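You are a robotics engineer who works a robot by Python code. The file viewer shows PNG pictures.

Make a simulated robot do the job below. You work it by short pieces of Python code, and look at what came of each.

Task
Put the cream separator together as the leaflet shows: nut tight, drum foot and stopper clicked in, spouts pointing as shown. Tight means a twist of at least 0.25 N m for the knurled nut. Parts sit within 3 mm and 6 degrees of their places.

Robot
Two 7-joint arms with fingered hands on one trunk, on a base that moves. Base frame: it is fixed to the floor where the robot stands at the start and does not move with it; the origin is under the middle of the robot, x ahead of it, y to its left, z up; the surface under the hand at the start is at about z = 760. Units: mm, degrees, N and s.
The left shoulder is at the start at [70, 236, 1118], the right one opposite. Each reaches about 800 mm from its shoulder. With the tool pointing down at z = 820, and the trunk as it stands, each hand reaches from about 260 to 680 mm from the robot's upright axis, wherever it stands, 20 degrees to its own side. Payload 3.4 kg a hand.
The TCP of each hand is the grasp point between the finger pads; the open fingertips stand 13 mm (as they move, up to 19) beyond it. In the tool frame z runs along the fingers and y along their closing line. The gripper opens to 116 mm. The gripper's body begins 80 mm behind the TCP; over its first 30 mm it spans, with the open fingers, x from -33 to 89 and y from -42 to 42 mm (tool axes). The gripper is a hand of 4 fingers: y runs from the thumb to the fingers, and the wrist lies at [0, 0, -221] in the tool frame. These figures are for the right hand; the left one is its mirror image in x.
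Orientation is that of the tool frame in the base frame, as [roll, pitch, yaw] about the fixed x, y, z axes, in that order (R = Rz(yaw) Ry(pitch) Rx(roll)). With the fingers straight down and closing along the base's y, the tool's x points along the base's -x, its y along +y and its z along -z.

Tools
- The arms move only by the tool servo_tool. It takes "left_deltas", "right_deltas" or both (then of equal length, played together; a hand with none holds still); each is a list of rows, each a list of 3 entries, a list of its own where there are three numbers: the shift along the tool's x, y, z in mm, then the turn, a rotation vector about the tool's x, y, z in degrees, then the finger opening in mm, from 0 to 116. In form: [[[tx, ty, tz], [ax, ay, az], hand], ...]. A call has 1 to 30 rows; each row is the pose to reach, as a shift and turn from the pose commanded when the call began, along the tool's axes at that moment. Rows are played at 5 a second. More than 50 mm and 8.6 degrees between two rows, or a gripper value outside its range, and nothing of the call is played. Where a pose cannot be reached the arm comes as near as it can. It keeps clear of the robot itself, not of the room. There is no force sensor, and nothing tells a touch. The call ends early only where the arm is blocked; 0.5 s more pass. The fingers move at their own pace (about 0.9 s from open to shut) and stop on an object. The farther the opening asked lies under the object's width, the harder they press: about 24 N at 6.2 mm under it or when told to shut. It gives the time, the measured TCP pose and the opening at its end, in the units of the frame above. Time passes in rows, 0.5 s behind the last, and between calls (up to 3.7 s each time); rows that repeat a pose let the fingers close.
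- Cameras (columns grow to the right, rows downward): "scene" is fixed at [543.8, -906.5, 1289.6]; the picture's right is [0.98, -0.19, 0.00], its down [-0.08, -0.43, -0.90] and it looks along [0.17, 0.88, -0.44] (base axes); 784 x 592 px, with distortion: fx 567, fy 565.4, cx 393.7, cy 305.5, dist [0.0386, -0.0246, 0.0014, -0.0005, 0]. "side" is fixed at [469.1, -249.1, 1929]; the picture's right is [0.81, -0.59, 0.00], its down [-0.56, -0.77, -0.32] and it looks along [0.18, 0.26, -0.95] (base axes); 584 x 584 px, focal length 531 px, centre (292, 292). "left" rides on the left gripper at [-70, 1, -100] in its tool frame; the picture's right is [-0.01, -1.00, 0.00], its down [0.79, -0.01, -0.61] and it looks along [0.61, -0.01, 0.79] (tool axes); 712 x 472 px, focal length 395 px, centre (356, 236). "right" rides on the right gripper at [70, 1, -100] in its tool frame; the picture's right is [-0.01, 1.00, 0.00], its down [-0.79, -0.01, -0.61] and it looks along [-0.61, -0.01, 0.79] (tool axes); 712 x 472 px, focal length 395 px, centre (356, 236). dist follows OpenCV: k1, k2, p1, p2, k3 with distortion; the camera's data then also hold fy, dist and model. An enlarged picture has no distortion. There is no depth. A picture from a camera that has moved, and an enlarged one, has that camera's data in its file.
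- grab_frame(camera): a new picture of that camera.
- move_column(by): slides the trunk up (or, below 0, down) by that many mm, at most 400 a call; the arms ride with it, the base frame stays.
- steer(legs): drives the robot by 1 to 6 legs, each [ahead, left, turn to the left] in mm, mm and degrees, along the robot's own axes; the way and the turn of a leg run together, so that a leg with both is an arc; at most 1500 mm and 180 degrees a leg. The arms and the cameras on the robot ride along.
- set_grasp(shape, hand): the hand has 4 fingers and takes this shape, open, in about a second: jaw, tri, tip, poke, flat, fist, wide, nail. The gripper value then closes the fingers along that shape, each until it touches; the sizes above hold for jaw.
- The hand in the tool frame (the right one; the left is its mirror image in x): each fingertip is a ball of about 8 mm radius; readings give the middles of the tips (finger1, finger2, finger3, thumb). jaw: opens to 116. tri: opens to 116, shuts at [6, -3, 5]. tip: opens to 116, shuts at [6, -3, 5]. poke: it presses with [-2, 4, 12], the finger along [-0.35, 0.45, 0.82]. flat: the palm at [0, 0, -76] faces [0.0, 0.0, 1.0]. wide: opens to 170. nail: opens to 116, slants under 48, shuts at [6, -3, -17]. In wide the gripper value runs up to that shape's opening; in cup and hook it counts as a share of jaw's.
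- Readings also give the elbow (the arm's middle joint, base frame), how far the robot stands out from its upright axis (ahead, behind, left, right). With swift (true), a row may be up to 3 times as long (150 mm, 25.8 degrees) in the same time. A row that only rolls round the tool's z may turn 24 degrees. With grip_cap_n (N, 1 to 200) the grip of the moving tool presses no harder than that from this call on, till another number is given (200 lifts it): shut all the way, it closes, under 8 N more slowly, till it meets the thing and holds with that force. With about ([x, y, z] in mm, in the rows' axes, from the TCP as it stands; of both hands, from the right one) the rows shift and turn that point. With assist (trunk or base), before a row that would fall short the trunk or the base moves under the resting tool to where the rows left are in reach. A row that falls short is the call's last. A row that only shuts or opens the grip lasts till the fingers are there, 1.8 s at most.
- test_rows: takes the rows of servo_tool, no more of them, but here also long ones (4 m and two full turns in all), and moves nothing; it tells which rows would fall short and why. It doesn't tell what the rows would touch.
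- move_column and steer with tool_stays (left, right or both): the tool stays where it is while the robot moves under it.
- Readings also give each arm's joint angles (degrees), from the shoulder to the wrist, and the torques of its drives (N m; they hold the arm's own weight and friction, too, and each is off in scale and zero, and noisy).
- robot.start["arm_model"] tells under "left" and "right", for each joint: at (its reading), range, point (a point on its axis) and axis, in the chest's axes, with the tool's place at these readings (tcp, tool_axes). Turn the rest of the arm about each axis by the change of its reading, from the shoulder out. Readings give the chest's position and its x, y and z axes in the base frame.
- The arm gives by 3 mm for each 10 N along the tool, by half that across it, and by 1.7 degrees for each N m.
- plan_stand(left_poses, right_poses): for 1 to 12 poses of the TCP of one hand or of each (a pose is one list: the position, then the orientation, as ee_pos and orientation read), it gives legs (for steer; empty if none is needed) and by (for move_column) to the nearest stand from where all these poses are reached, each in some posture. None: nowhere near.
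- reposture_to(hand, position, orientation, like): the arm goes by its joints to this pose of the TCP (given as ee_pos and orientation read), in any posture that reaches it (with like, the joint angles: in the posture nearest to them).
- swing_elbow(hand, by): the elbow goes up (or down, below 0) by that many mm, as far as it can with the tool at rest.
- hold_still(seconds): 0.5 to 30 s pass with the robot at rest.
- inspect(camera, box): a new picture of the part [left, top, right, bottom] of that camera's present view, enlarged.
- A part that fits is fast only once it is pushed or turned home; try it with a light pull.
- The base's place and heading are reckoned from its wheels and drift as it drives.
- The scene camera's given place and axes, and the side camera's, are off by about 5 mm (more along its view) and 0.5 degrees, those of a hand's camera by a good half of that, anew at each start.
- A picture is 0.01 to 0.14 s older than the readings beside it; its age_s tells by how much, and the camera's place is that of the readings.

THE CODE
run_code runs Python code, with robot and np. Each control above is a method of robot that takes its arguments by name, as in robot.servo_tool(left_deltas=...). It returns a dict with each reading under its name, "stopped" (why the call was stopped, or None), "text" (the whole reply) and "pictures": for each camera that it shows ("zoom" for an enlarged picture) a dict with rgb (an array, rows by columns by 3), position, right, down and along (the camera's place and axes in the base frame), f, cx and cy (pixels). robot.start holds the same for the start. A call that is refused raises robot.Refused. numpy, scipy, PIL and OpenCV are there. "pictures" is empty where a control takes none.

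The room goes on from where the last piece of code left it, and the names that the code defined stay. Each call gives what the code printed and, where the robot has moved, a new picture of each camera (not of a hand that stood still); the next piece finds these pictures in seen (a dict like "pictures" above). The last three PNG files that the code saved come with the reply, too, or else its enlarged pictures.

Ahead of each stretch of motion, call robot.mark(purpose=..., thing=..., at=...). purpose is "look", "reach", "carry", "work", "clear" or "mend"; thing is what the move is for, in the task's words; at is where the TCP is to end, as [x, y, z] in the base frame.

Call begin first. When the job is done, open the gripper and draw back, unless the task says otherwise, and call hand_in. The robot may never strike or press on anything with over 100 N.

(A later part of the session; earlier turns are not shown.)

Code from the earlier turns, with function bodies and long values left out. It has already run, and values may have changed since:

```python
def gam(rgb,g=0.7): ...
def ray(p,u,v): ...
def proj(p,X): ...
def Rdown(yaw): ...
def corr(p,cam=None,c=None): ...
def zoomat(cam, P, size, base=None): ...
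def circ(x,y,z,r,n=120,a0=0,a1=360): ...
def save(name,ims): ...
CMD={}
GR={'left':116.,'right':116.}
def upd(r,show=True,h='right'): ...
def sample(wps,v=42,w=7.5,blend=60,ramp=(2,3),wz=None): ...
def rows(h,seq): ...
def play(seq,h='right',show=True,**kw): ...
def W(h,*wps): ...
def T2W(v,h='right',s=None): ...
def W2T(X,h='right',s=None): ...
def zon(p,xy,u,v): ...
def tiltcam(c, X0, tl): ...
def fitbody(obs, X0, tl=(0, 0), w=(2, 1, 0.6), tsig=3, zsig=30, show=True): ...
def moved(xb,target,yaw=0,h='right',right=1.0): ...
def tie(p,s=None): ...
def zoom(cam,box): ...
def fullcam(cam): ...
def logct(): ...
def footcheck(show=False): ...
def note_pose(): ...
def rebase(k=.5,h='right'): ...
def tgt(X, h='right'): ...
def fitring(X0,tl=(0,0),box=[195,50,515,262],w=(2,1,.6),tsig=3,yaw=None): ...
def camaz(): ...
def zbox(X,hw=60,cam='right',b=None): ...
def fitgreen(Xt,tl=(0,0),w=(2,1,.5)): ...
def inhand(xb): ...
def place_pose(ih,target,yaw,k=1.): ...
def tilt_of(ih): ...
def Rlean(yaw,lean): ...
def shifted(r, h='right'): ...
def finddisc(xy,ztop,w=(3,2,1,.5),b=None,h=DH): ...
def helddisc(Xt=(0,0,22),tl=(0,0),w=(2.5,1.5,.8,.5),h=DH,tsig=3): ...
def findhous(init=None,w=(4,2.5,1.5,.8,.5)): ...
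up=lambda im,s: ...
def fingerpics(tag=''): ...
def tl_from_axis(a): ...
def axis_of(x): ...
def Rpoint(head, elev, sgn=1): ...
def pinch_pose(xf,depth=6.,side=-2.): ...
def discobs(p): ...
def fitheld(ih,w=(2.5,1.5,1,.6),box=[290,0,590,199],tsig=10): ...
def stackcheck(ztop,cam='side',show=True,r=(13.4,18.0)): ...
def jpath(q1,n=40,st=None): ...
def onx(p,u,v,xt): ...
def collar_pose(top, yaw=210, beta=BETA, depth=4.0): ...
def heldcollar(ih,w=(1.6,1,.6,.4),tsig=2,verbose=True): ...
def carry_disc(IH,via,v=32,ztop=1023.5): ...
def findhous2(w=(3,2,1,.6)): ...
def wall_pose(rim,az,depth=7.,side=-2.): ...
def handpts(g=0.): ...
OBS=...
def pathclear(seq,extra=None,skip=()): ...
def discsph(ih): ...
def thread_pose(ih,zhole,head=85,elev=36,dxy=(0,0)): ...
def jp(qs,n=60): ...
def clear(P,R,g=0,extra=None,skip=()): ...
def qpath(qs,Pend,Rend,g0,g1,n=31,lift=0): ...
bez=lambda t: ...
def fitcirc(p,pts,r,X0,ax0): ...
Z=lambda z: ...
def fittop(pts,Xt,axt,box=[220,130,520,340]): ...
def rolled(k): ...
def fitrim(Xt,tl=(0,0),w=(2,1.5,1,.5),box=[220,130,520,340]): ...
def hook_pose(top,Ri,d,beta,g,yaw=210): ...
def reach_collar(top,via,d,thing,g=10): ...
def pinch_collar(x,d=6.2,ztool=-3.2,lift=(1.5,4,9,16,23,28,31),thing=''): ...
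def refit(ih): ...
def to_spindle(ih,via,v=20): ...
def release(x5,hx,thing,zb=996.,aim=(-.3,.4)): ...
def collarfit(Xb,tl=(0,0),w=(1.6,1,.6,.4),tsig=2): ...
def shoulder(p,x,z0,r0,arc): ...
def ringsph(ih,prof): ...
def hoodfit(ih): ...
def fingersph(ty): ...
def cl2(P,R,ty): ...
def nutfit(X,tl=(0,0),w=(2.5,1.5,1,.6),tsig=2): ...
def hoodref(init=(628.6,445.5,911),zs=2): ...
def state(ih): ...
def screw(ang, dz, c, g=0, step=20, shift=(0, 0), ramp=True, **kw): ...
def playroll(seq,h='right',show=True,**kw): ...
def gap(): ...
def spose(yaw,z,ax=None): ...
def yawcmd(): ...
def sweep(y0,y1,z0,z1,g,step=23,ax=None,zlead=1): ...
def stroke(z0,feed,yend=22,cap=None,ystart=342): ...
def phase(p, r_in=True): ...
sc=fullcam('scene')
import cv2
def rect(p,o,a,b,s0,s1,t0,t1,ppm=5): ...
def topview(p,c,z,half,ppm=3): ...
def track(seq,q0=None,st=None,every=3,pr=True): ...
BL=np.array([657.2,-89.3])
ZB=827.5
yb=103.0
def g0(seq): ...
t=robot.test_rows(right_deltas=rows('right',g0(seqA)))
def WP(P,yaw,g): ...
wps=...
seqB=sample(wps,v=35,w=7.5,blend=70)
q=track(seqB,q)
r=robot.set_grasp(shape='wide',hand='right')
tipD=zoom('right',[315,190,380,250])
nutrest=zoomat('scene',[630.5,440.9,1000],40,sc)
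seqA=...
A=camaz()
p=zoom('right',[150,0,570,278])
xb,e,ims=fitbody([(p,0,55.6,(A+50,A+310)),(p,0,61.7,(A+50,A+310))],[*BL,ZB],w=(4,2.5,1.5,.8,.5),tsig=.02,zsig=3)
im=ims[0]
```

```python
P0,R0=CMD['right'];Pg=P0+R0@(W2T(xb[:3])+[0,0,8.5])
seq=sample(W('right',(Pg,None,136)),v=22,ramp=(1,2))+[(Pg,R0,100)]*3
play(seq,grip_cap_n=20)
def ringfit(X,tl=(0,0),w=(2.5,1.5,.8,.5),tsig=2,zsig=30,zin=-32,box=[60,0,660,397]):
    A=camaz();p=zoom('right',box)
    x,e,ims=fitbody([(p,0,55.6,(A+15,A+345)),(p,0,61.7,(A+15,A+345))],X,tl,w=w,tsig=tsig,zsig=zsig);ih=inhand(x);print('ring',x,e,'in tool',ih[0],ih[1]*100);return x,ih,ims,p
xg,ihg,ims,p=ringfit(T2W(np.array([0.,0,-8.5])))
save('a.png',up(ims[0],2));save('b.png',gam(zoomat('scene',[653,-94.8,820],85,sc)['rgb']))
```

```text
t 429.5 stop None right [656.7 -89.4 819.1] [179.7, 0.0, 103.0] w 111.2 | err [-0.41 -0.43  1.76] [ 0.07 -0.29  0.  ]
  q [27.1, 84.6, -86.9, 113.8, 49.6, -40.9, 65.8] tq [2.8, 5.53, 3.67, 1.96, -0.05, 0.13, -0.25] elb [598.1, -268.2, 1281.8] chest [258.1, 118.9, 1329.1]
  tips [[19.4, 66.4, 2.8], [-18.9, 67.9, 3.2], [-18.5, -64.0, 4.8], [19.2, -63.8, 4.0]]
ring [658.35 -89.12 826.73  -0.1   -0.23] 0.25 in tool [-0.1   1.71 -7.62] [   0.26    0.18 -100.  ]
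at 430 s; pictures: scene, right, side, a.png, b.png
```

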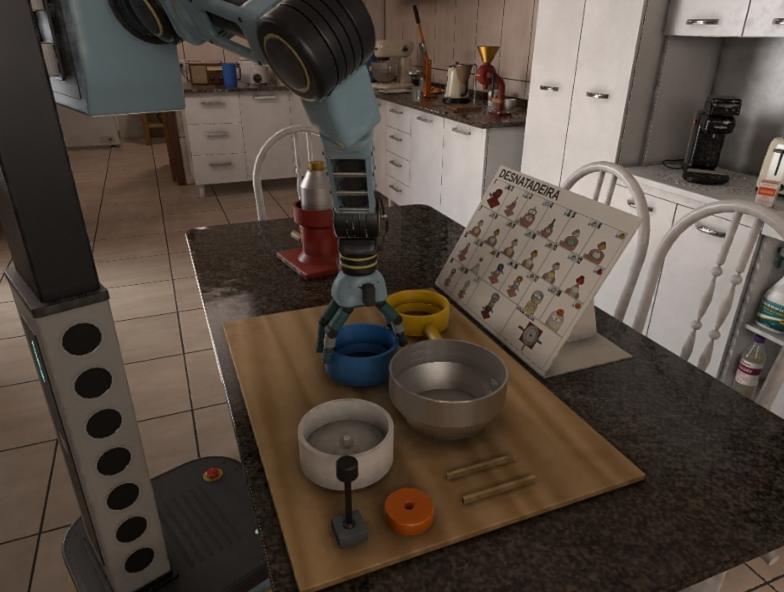

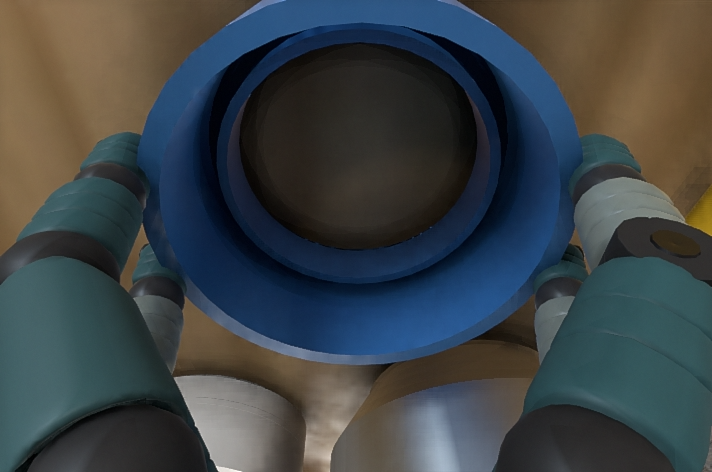

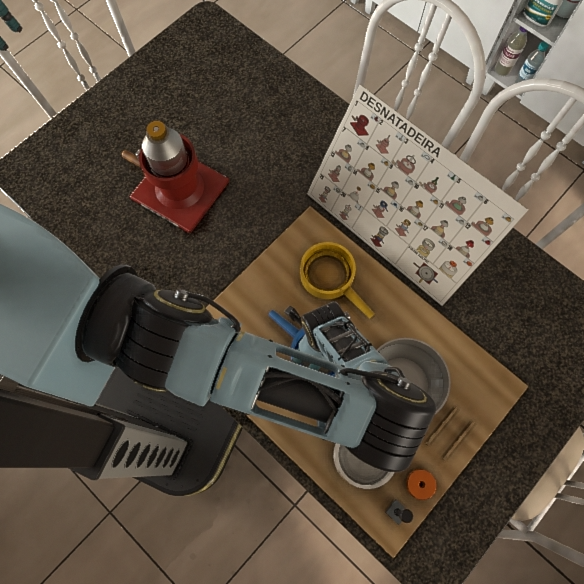

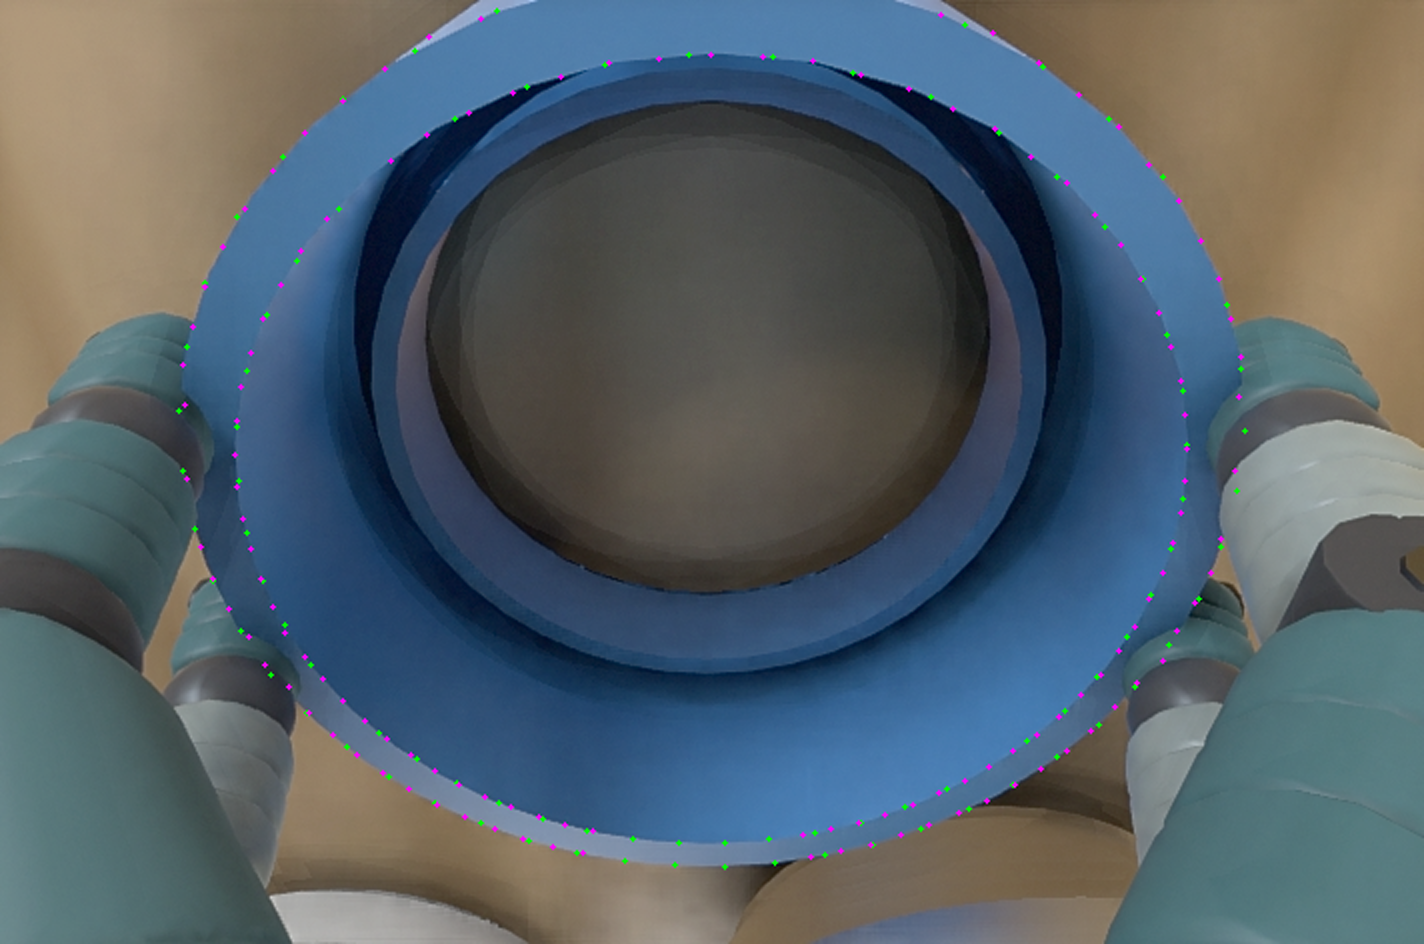

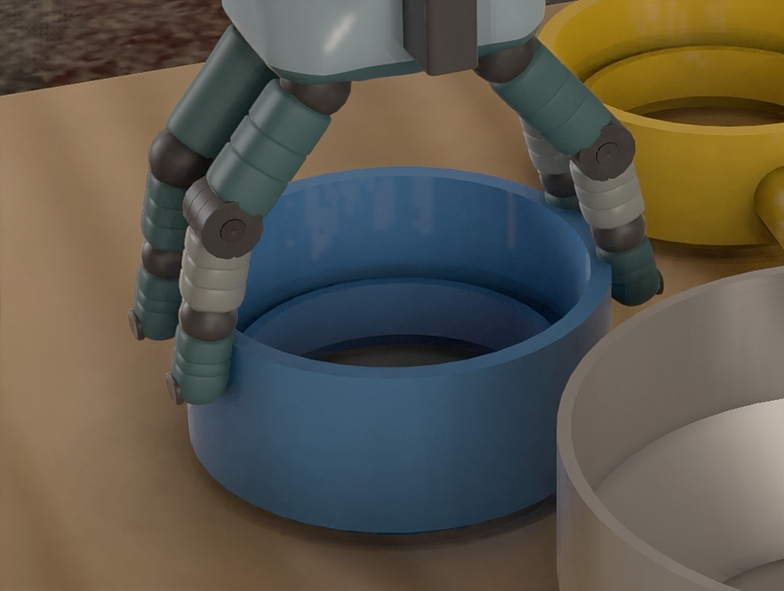

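```python
robot.mark(purpose='carry',thing='blue spout',at=[628.8,445.7,952])
P0,R0=CMD['right']
play([(P0+[0,0,d],R0,100) for d in(1.5,4,9,17,27,35)])
xg,ihg,ims,p=ringfit(T2W(ihg[0]))
save('b.png',gam(zoomat('scene',[653,-94.8,840],85,sc)['rgb']))
```

```text
t 431.2 stop None right [658.2 -88.9 852.7] [179.7, 0.0, 103.0] w 111.1 | err [1.09 0.07 0.36] [ 0.07 -0.29  0.  ]
  q [28.3, 90.4, -85.0, 120.5, 52.3, -43.5, 64.5] tq [4.11, 7.86, 4.71, 1.82, 0.13, -0.14, -0.34] elb [589.8, -279.1, 1308.0] chest [258.7, 118.9, 1329.1]
  tips [[19.4, 66.4, 2.8], [-18.9, 67.9, 3.2], [-18.5, -64.0, 4.8], [18.8, -64.4, 5.0]]
ring [659.94 -88.6  860.11  -0.    -0.16] 0.24 in tool [-0.1  1.8 -7.4] [   0.07    0.26 -100.  ]
at 431 s; pictures: scene, right, side, b.png
```

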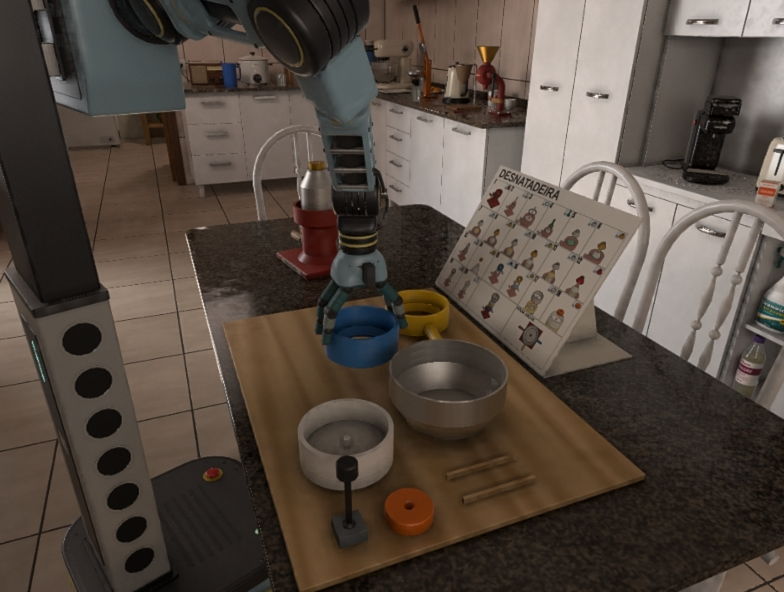

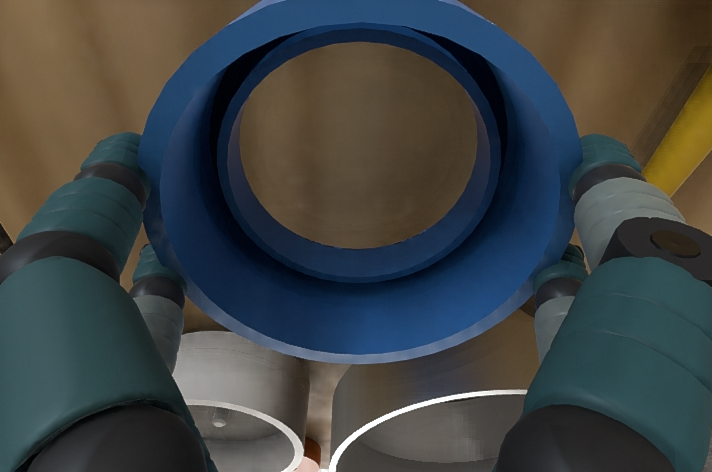

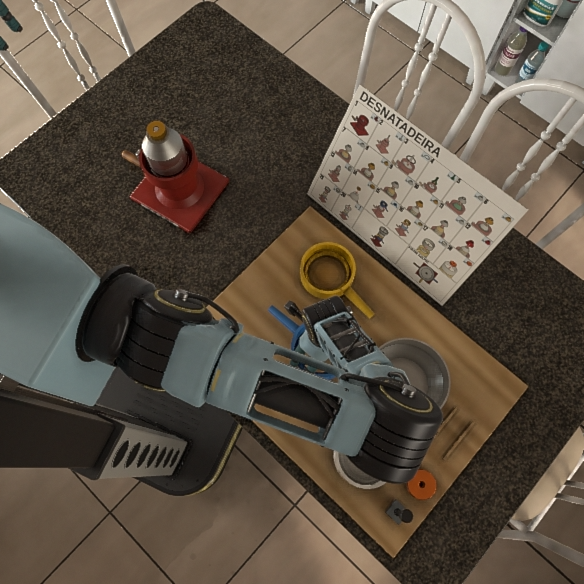

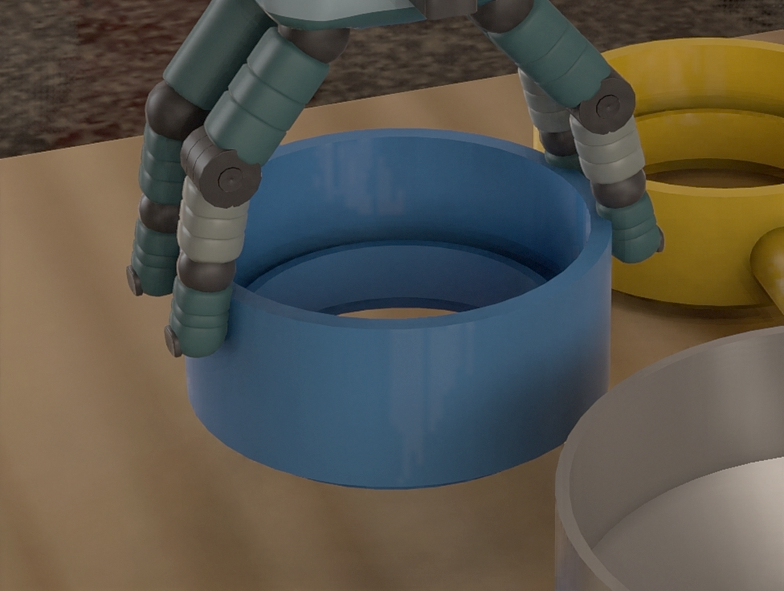

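```python
OBS.pop('blue',None)
yp=yb+189.7;HX=np.array([628.9,445.7])
Pa,Ra=place_pose(ihg,[*HX,1088],yp);Pb,Rb=place_pose(ihg,[*HX,1022],yp)
wps=W('right',([*BL,885],yb+8),([700,40,1000],yb+60),([690,230,1085],yb+130),(Pa+[0,0,4],Ra))
seq=sample(wps,v=35,w=7.5,blend=70,ramp=(2,3))
ex=np.vstack([ringsph(ihg,[(0,61.7),(-50,61.7),(-56.5,55),(-50,45.5)]),[[r,0,25,12] for r in(80,110,140)]])
print(len(seq),pathclear(seq,ex));q=track(seq,pr=False)
seq2=[(Pa+[0,0,4]+(Pb-Pa-[0,0,4])*k,Ra,100) for k in(.12,.36,.64,.88,1)]
play(seq+seq2)
xg,ihg,ims,p=ringfit(T2W(ihg[0]))
save('a.png',up(ims[0],2));save('b.png',gam(zoomat('scene',[630.5,440.9,965],90,sc)['rgb']))
```

```text
28 {'table': (39.4, 0), 'cone': (21.6, 24), 'spin': (24.5, 24), 'bowl': (38.0, 0)}
worst margin (np.float64(12.9), 4, 6) max err 0.0
t 440.1 stop None right [ 630.5  446.5 1015.5] [179.8, -0.2, -67.4] w 110.2 | err [-0.09  0.21  0.91] [-0.17 -0.01 -0.1 ]
  q [73.1, -8.1, -82.6, 56.4, 70.7, -88.7, -108.3] tq [13.27, -2.37, 5.96, 2.12, 0.01, -0.12, -0.25] elb [623.0, 139.7, 1254.1] chest [259.3, 121.8, 1329.4]
  tips [[18.8, 66.3, 4.0], [-19.4, 66.5, 2.2], [-18.5, -64.0, 4.8], [17.5, -64.1, 4.0]]
ring [ 629.43  446.37 1022.08   -0.44   -0.52] 0.26 in tool [-0.27  1.06 -6.58] [ -0.7    0.89 -99.99]
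at 440 s; pictures: scene, right, side, a.png, b.png
```

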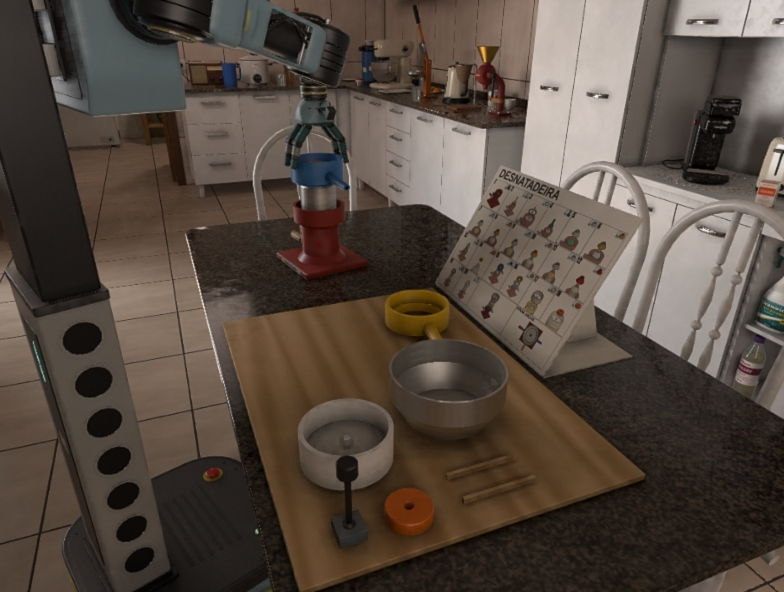

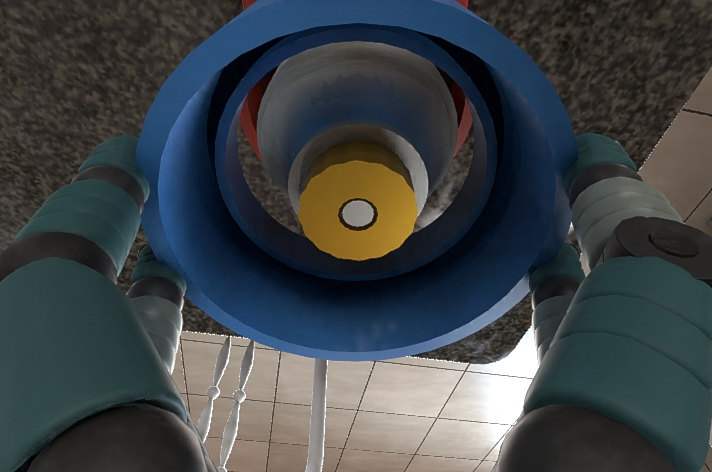

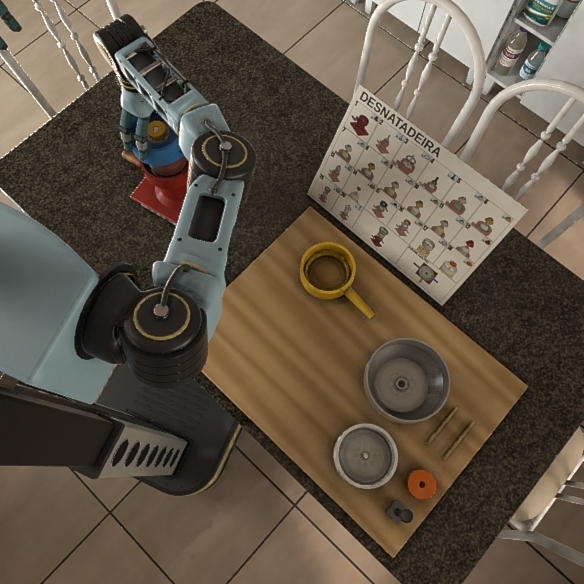

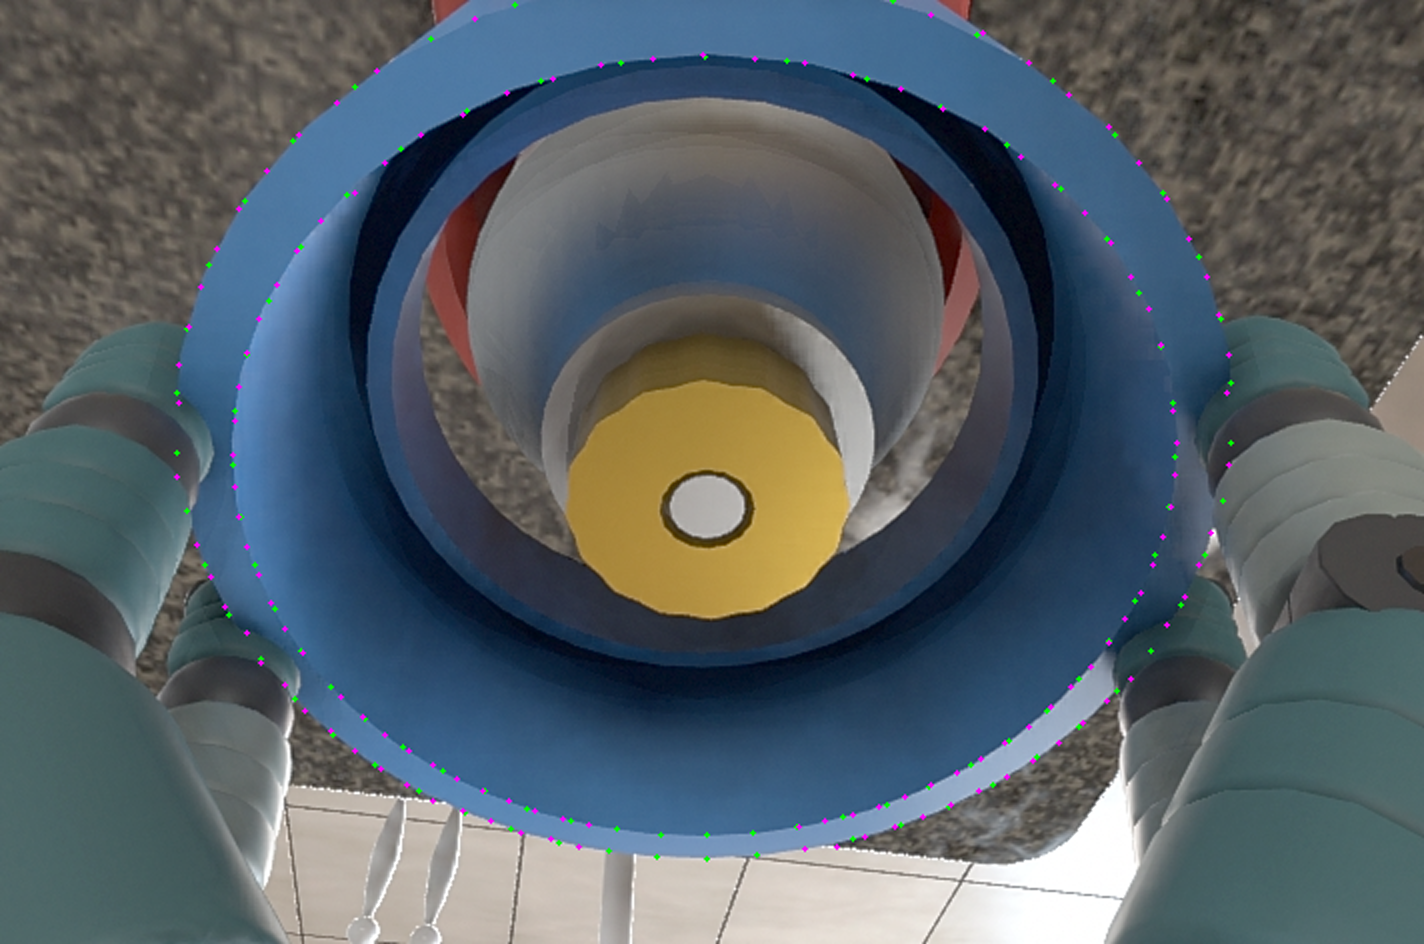

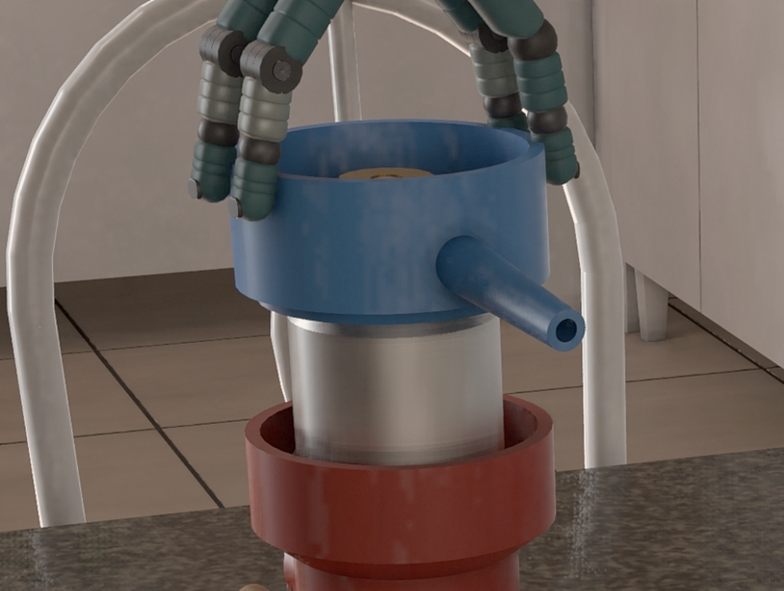

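```python
def nutref(p,init=(629,445.8,1011),zs=2,w=(3,2,1,.6)):
    x,e,ims=fitbody([(p,0,6.2),(p,0,18.6),(p,-15,23.9,(camaz()-100,camaz()+100))],init,w=w,tsig=.02,zsig=zs);print('nut ref',x,e);return x,ims
xn,imn=nutref(p)
low=xg[:3]-56.5*axis_of(xg);print('spigot bottom',low,'off',low[:2]-xn[:2],'top off',xg[:2]-xn[:2])
zs_=zoomat('scene',[630.5,440.9,975],40,sc)
c=corr(zs_);im=gam(zs_['rgb']).copy()
zt=zoomat('scene',[683,310,985],40,sc)
save('a.png',[up(im,2)]);save('b.png',[up(gam(zt['rgb']),1),imn[0]])
```

```text
nut ref [ 629.29  445.98 1011.62   -0.      0.  ] 0.42
spigot bottom [629.94 445.94 965.59] off [ 0.66 -0.04] top off [0.14 0.39]
at 440 s; pictures: a.png, b.png
```

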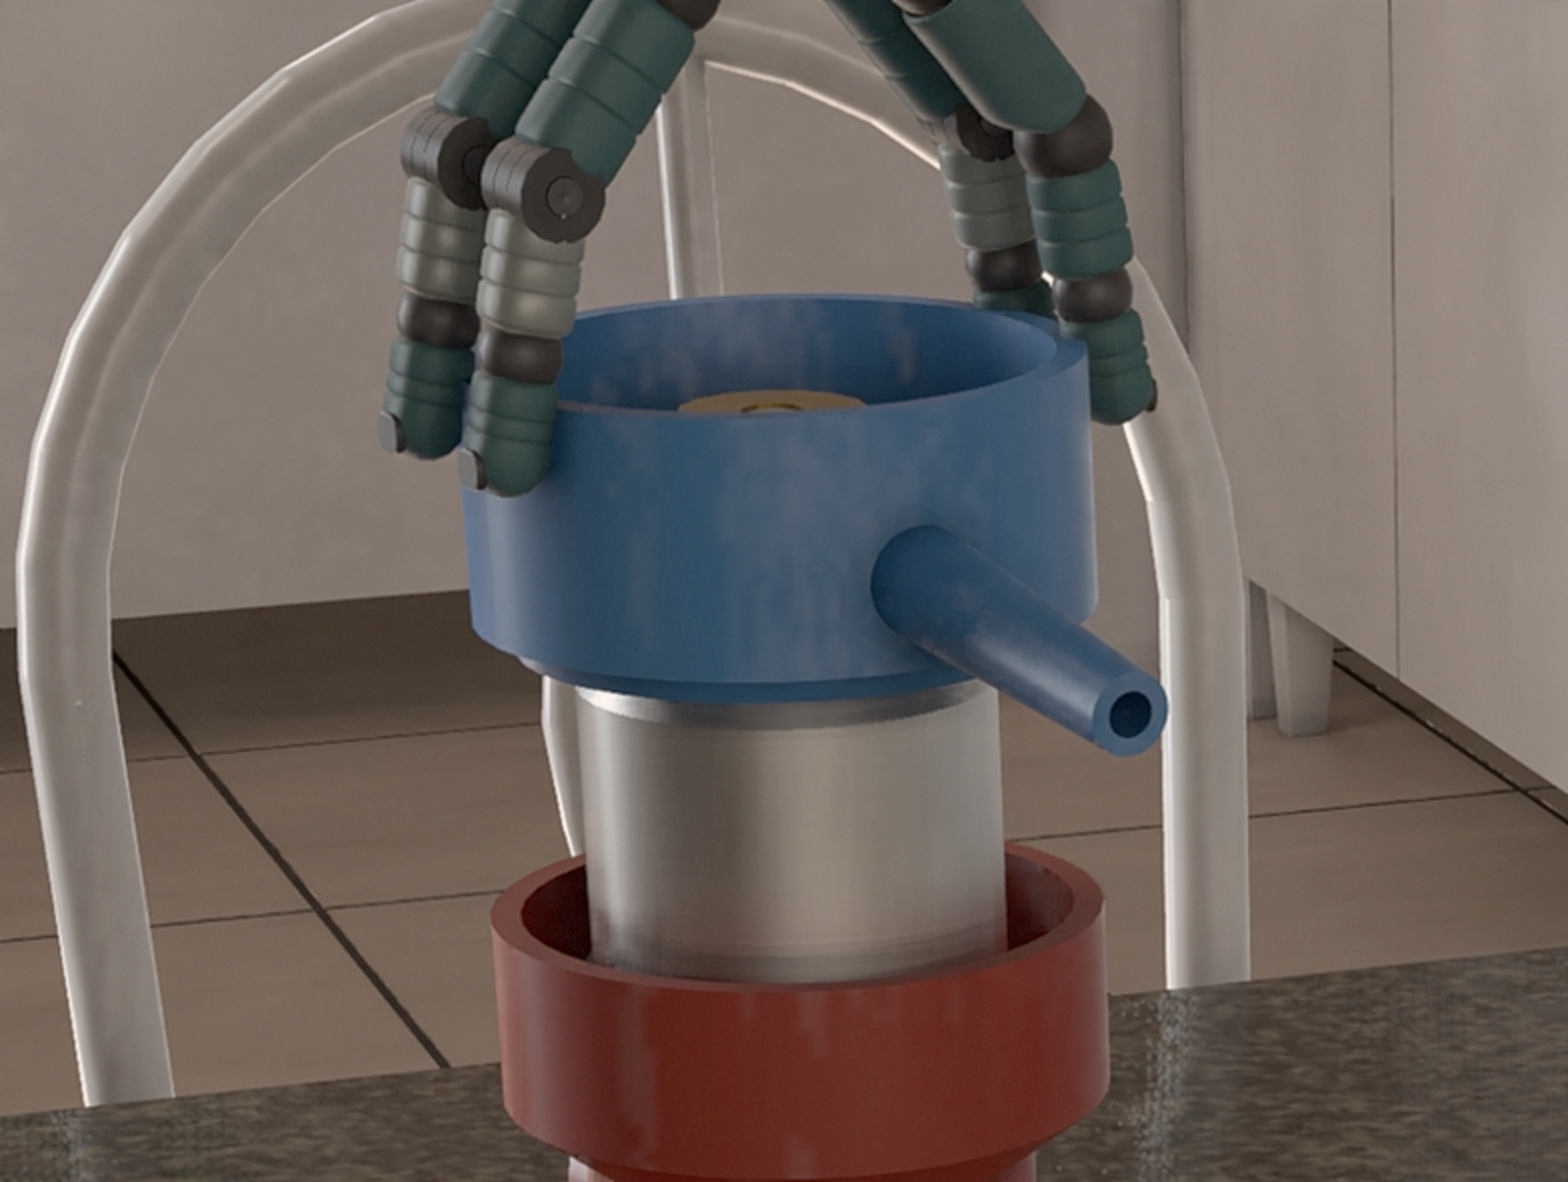

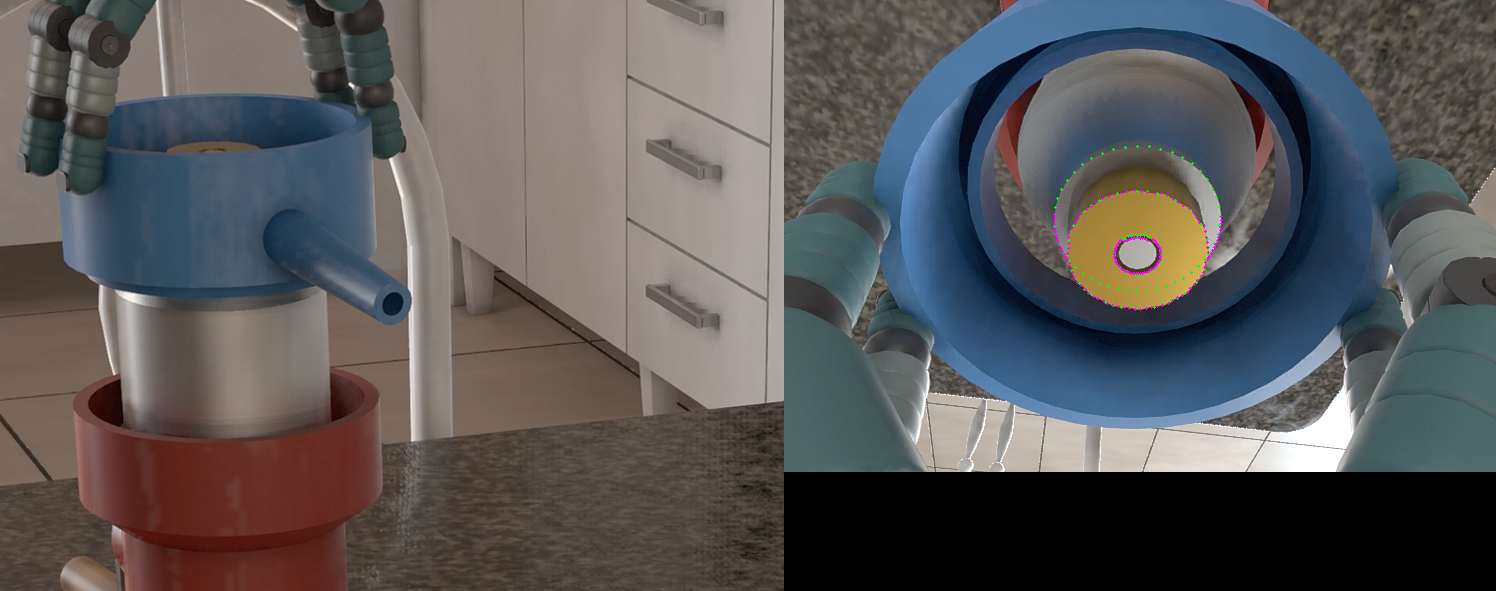

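```python
def tipaz(p,u,v,R=142.5,c0=(630.5,440.9),near=True):
    o,d=ray(corr(p),u,v);a=d[:2]@d[:2];b_=2*d[:2]@(o[:2]-c0);c_=((o[:2]-c0)**2).sum()-R*R;D=b_*b_-4*a*c_
    t=(-b_+(-1 if near else 1)*np.sqrt(max(D,0)))/(2*a);X=o+t*d;return np.degrees(np.arctan2(X[1]-c0[1],X[0]-c0[0])),X
print(tipaz(zs_,1130/2,713/2))
```

```text
(np.float64(-68.08096756149614), array([683.69, 308.7 , 981.86]))
at 440 s; pictures: none, as the robot has not moved
```

```python
zseat=xn[2]-99.85+50
P1,R1=moved(xg,[xn[0],xn[1],zseat]);P0,R0=CMD['right'];h=P0[2]-P1[2];print(h)
seq=[(P1+[0,0,d],R1,100) for d in(h-8,h-24,22,12,7,4,1.5,-0.7)]
play(seq)
xg,ihg,ims,p=ringfit(T2W(ihg[0]))
xn,imn=nutref(p)
print('top below nut top',xn[2]-xg[2],'off',xg[:2]-xn[:2])
zs_=zoomat('scene',[630.5,440.9,925],40,sc)
save('a.png',[ims[0],imn[0]]);save('b.png',up(gam(zs_['rgb']),2))
```

```text
60.32482389836707
t 442.4 stop None right [631.  445.7 954. ] [179.7, 0.6, -67.4] w 110.1 | err [ 0.63 -0.26  0.43] [ 0.09 -0.13 -0.1 ]
  q [68.2, -9.9, -86.6, 49.8, 69.4, -81.1, -111.4] tq [13.63, -3.32, 5.32, 1.54, -0.01, -0.21, -0.29] elb [609.2, 140.5, 1234.6] chest [259.2, 121.8, 1329.6]
  tips [[18.8, 66.3, 4.0], [-19.4, 66.5, 2.2], [-18.5, -64.0, 4.8], [17.5, -64.1, 4.0]]
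ring [629.96 445.49 960.5    0.27  -0.13] 0.33 in tool [-0.27  1.07 -6.49] [ -0.7    0.91 -99.99]
nut ref [ 629.58  445.29 1010.95    0.      0.  ] 0.93
top below nut top 50.448253928648114 off [0.38 0.2 ]
at 442 s; pictures: scene, right, side, a.png, b.png
```

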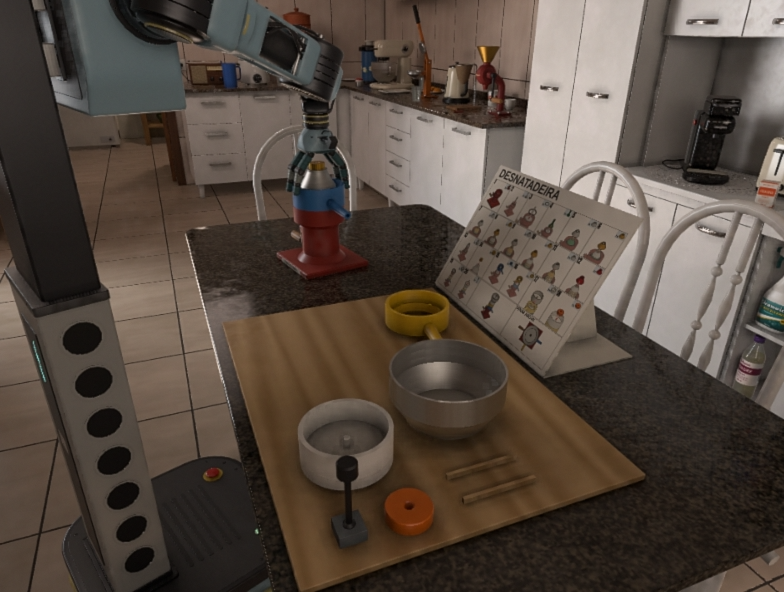

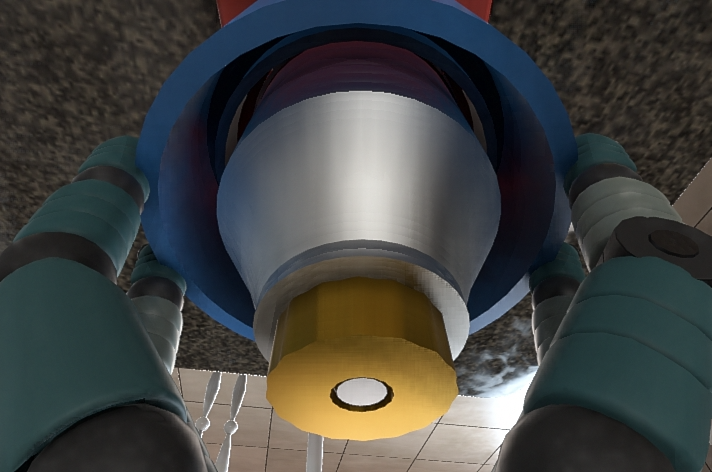

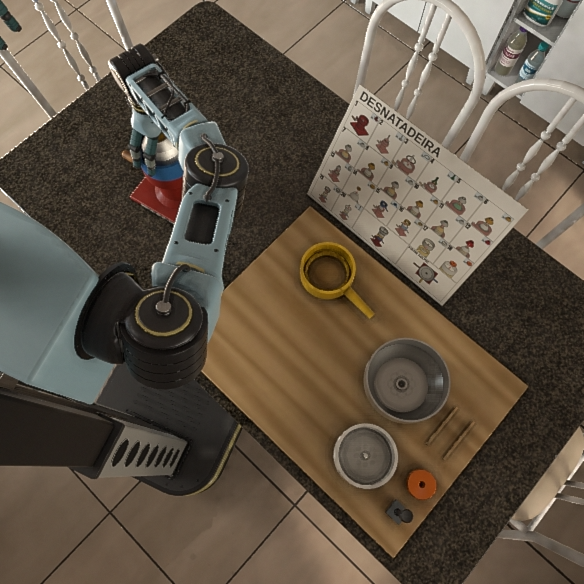

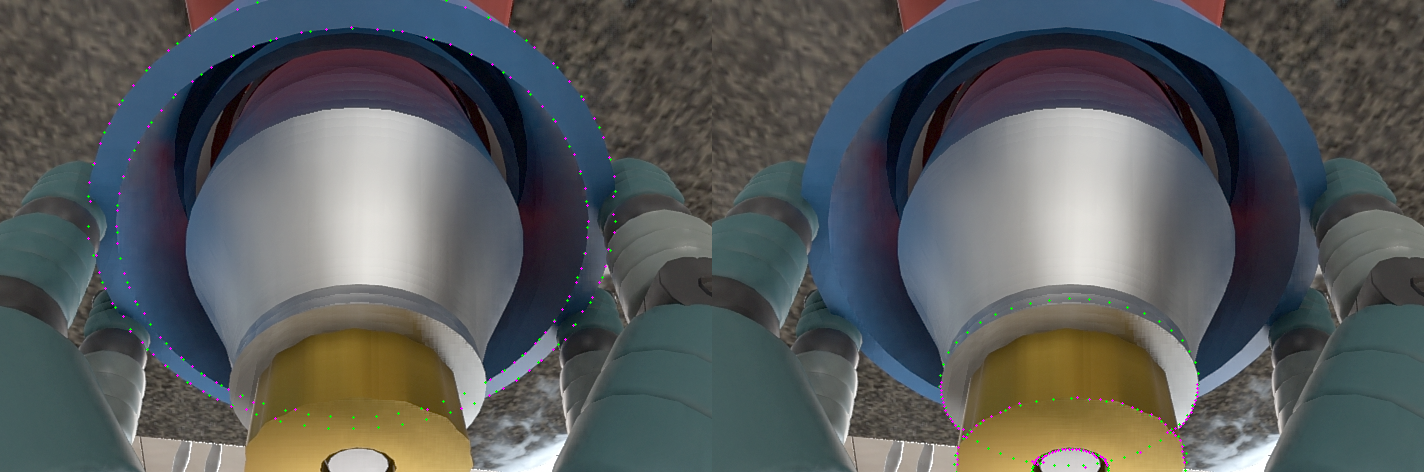

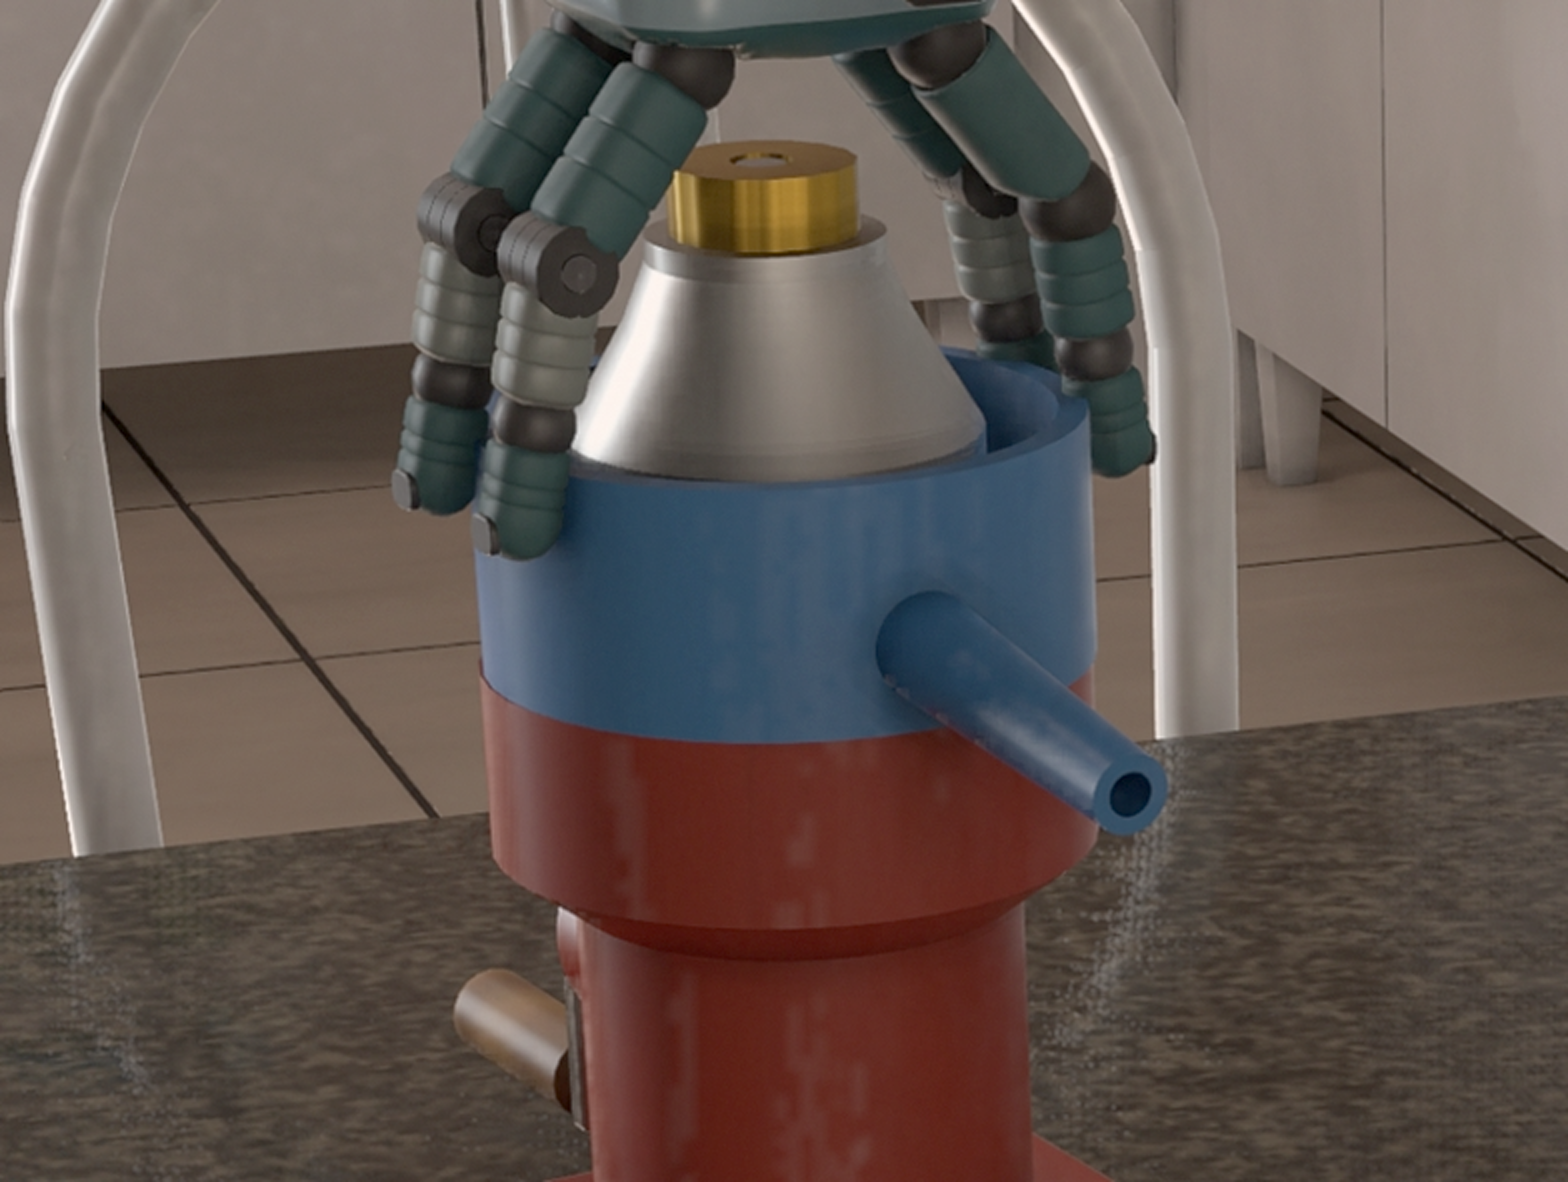

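```python
print(tipaz(zs_,1130/2,794/2))
OBS['hous']=(628.9,445.7,62,961)
YL=np.array([787.4,55.8]);ZY=817.0;yy=277.5
P0,R0=CMD['right']
robot.mark(purpose='clear',thing='blue spout',at=(P0+[0,0,85]).tolist())
seq0=[(P0,R0,124),(P0+[0,0,1],R0,140)]
GR['right']=140
seq1=sample(W('right',(P0+[0,0,40],None,140),(P0+[0,0,92],292,140),([720,250,1020],286,140),([*YL,920],yy,140),([*YL,ZY+45],yy,140)),v=46,blend=60)
GR['right']=100
print(len(seq1),pathclear(seq1));q=track(seq1,pr=False)
```

```text
(np.float64(-67.9485934805622), array([684.  , 308.82, 919.4 ]))
15 {'hous': (8.2, 0), 'cone': (20.1, 0), 'spin': (34.3, 0), 'yel': (32.6, 14), 'cone2': (34.8, 0), 'cone3': (28.0, 0)}
worst margin (np.float64(12.6), 2, 0) max err 0.0
at 442 s; pictures: none, as the robot has not moved
```

```python
play(seq0+seq1[:3],show=False) if False else None
robot.mark(purpose='clear',thing='blue spout',at=(P0+[0,0,85]).tolist())
sA=seq0+[(P0+[0,0,d],R0,140) for d in(14,40,68)]
play(sA,show=False)
robot.mark(purpose='reach',thing='yellow spout',at=[*YL,ZY-9])
seq1=sample(W('right',(P0+[4,-10,95],292,140),([720,250,1020],286,140),([*YL,920],yy,140),([*YL,ZY+45],yy,140)),v=46,blend=60,ramp=(1,3))
print(pathclear(seq1))
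play(seq1)
A=camaz();p=zoom('right',[150,0,570,278])
xb,e,ims=fitbody([(p,0,55.6,(A+50,A+310)),(p,0,61.7,(A+50,A+310))],[*YL,ZY],w=(4,2.5,1.5,.8,.5),tsig=.02,zsig=3)
print(xb,e,W2T(xb[:3]))
save('a.png',[ims[0],gam(zoomat('scene',[630.5,440.9,925],40,sc)['rgb'])])
```

```text
{'yel': (32.6, 12)}
t 448.4 stop None right [787.1  56.2 864. ] [-180.0, -0.2, -82.5] w 140.2 | err [-0.3  0.4  2. ] [-0.2  -0.03  0.  ]
  q [51.0, 61.1, -84.5, 93.5, 67.9, -63.1, -119.9] tq [8.56, 3.52, 6.19, 1.13, 0.0, -0.12, -0.24] elb [658.2, -182.3, 1232.5] chest [259.8, 119.6, 1330.6]
  tips [[19.1, 77.5, -2.7], [-18.9, 78.4, -2.2], [-19.1, -77.8, -2.2], [18.9, -78.4, -3.0]]
[786.97  55.1  817.51   0.    -0.  ] 0.25 [ 0.91  0.27 46.49]
at 448 s; pictures: scene, right, side, a.png
```

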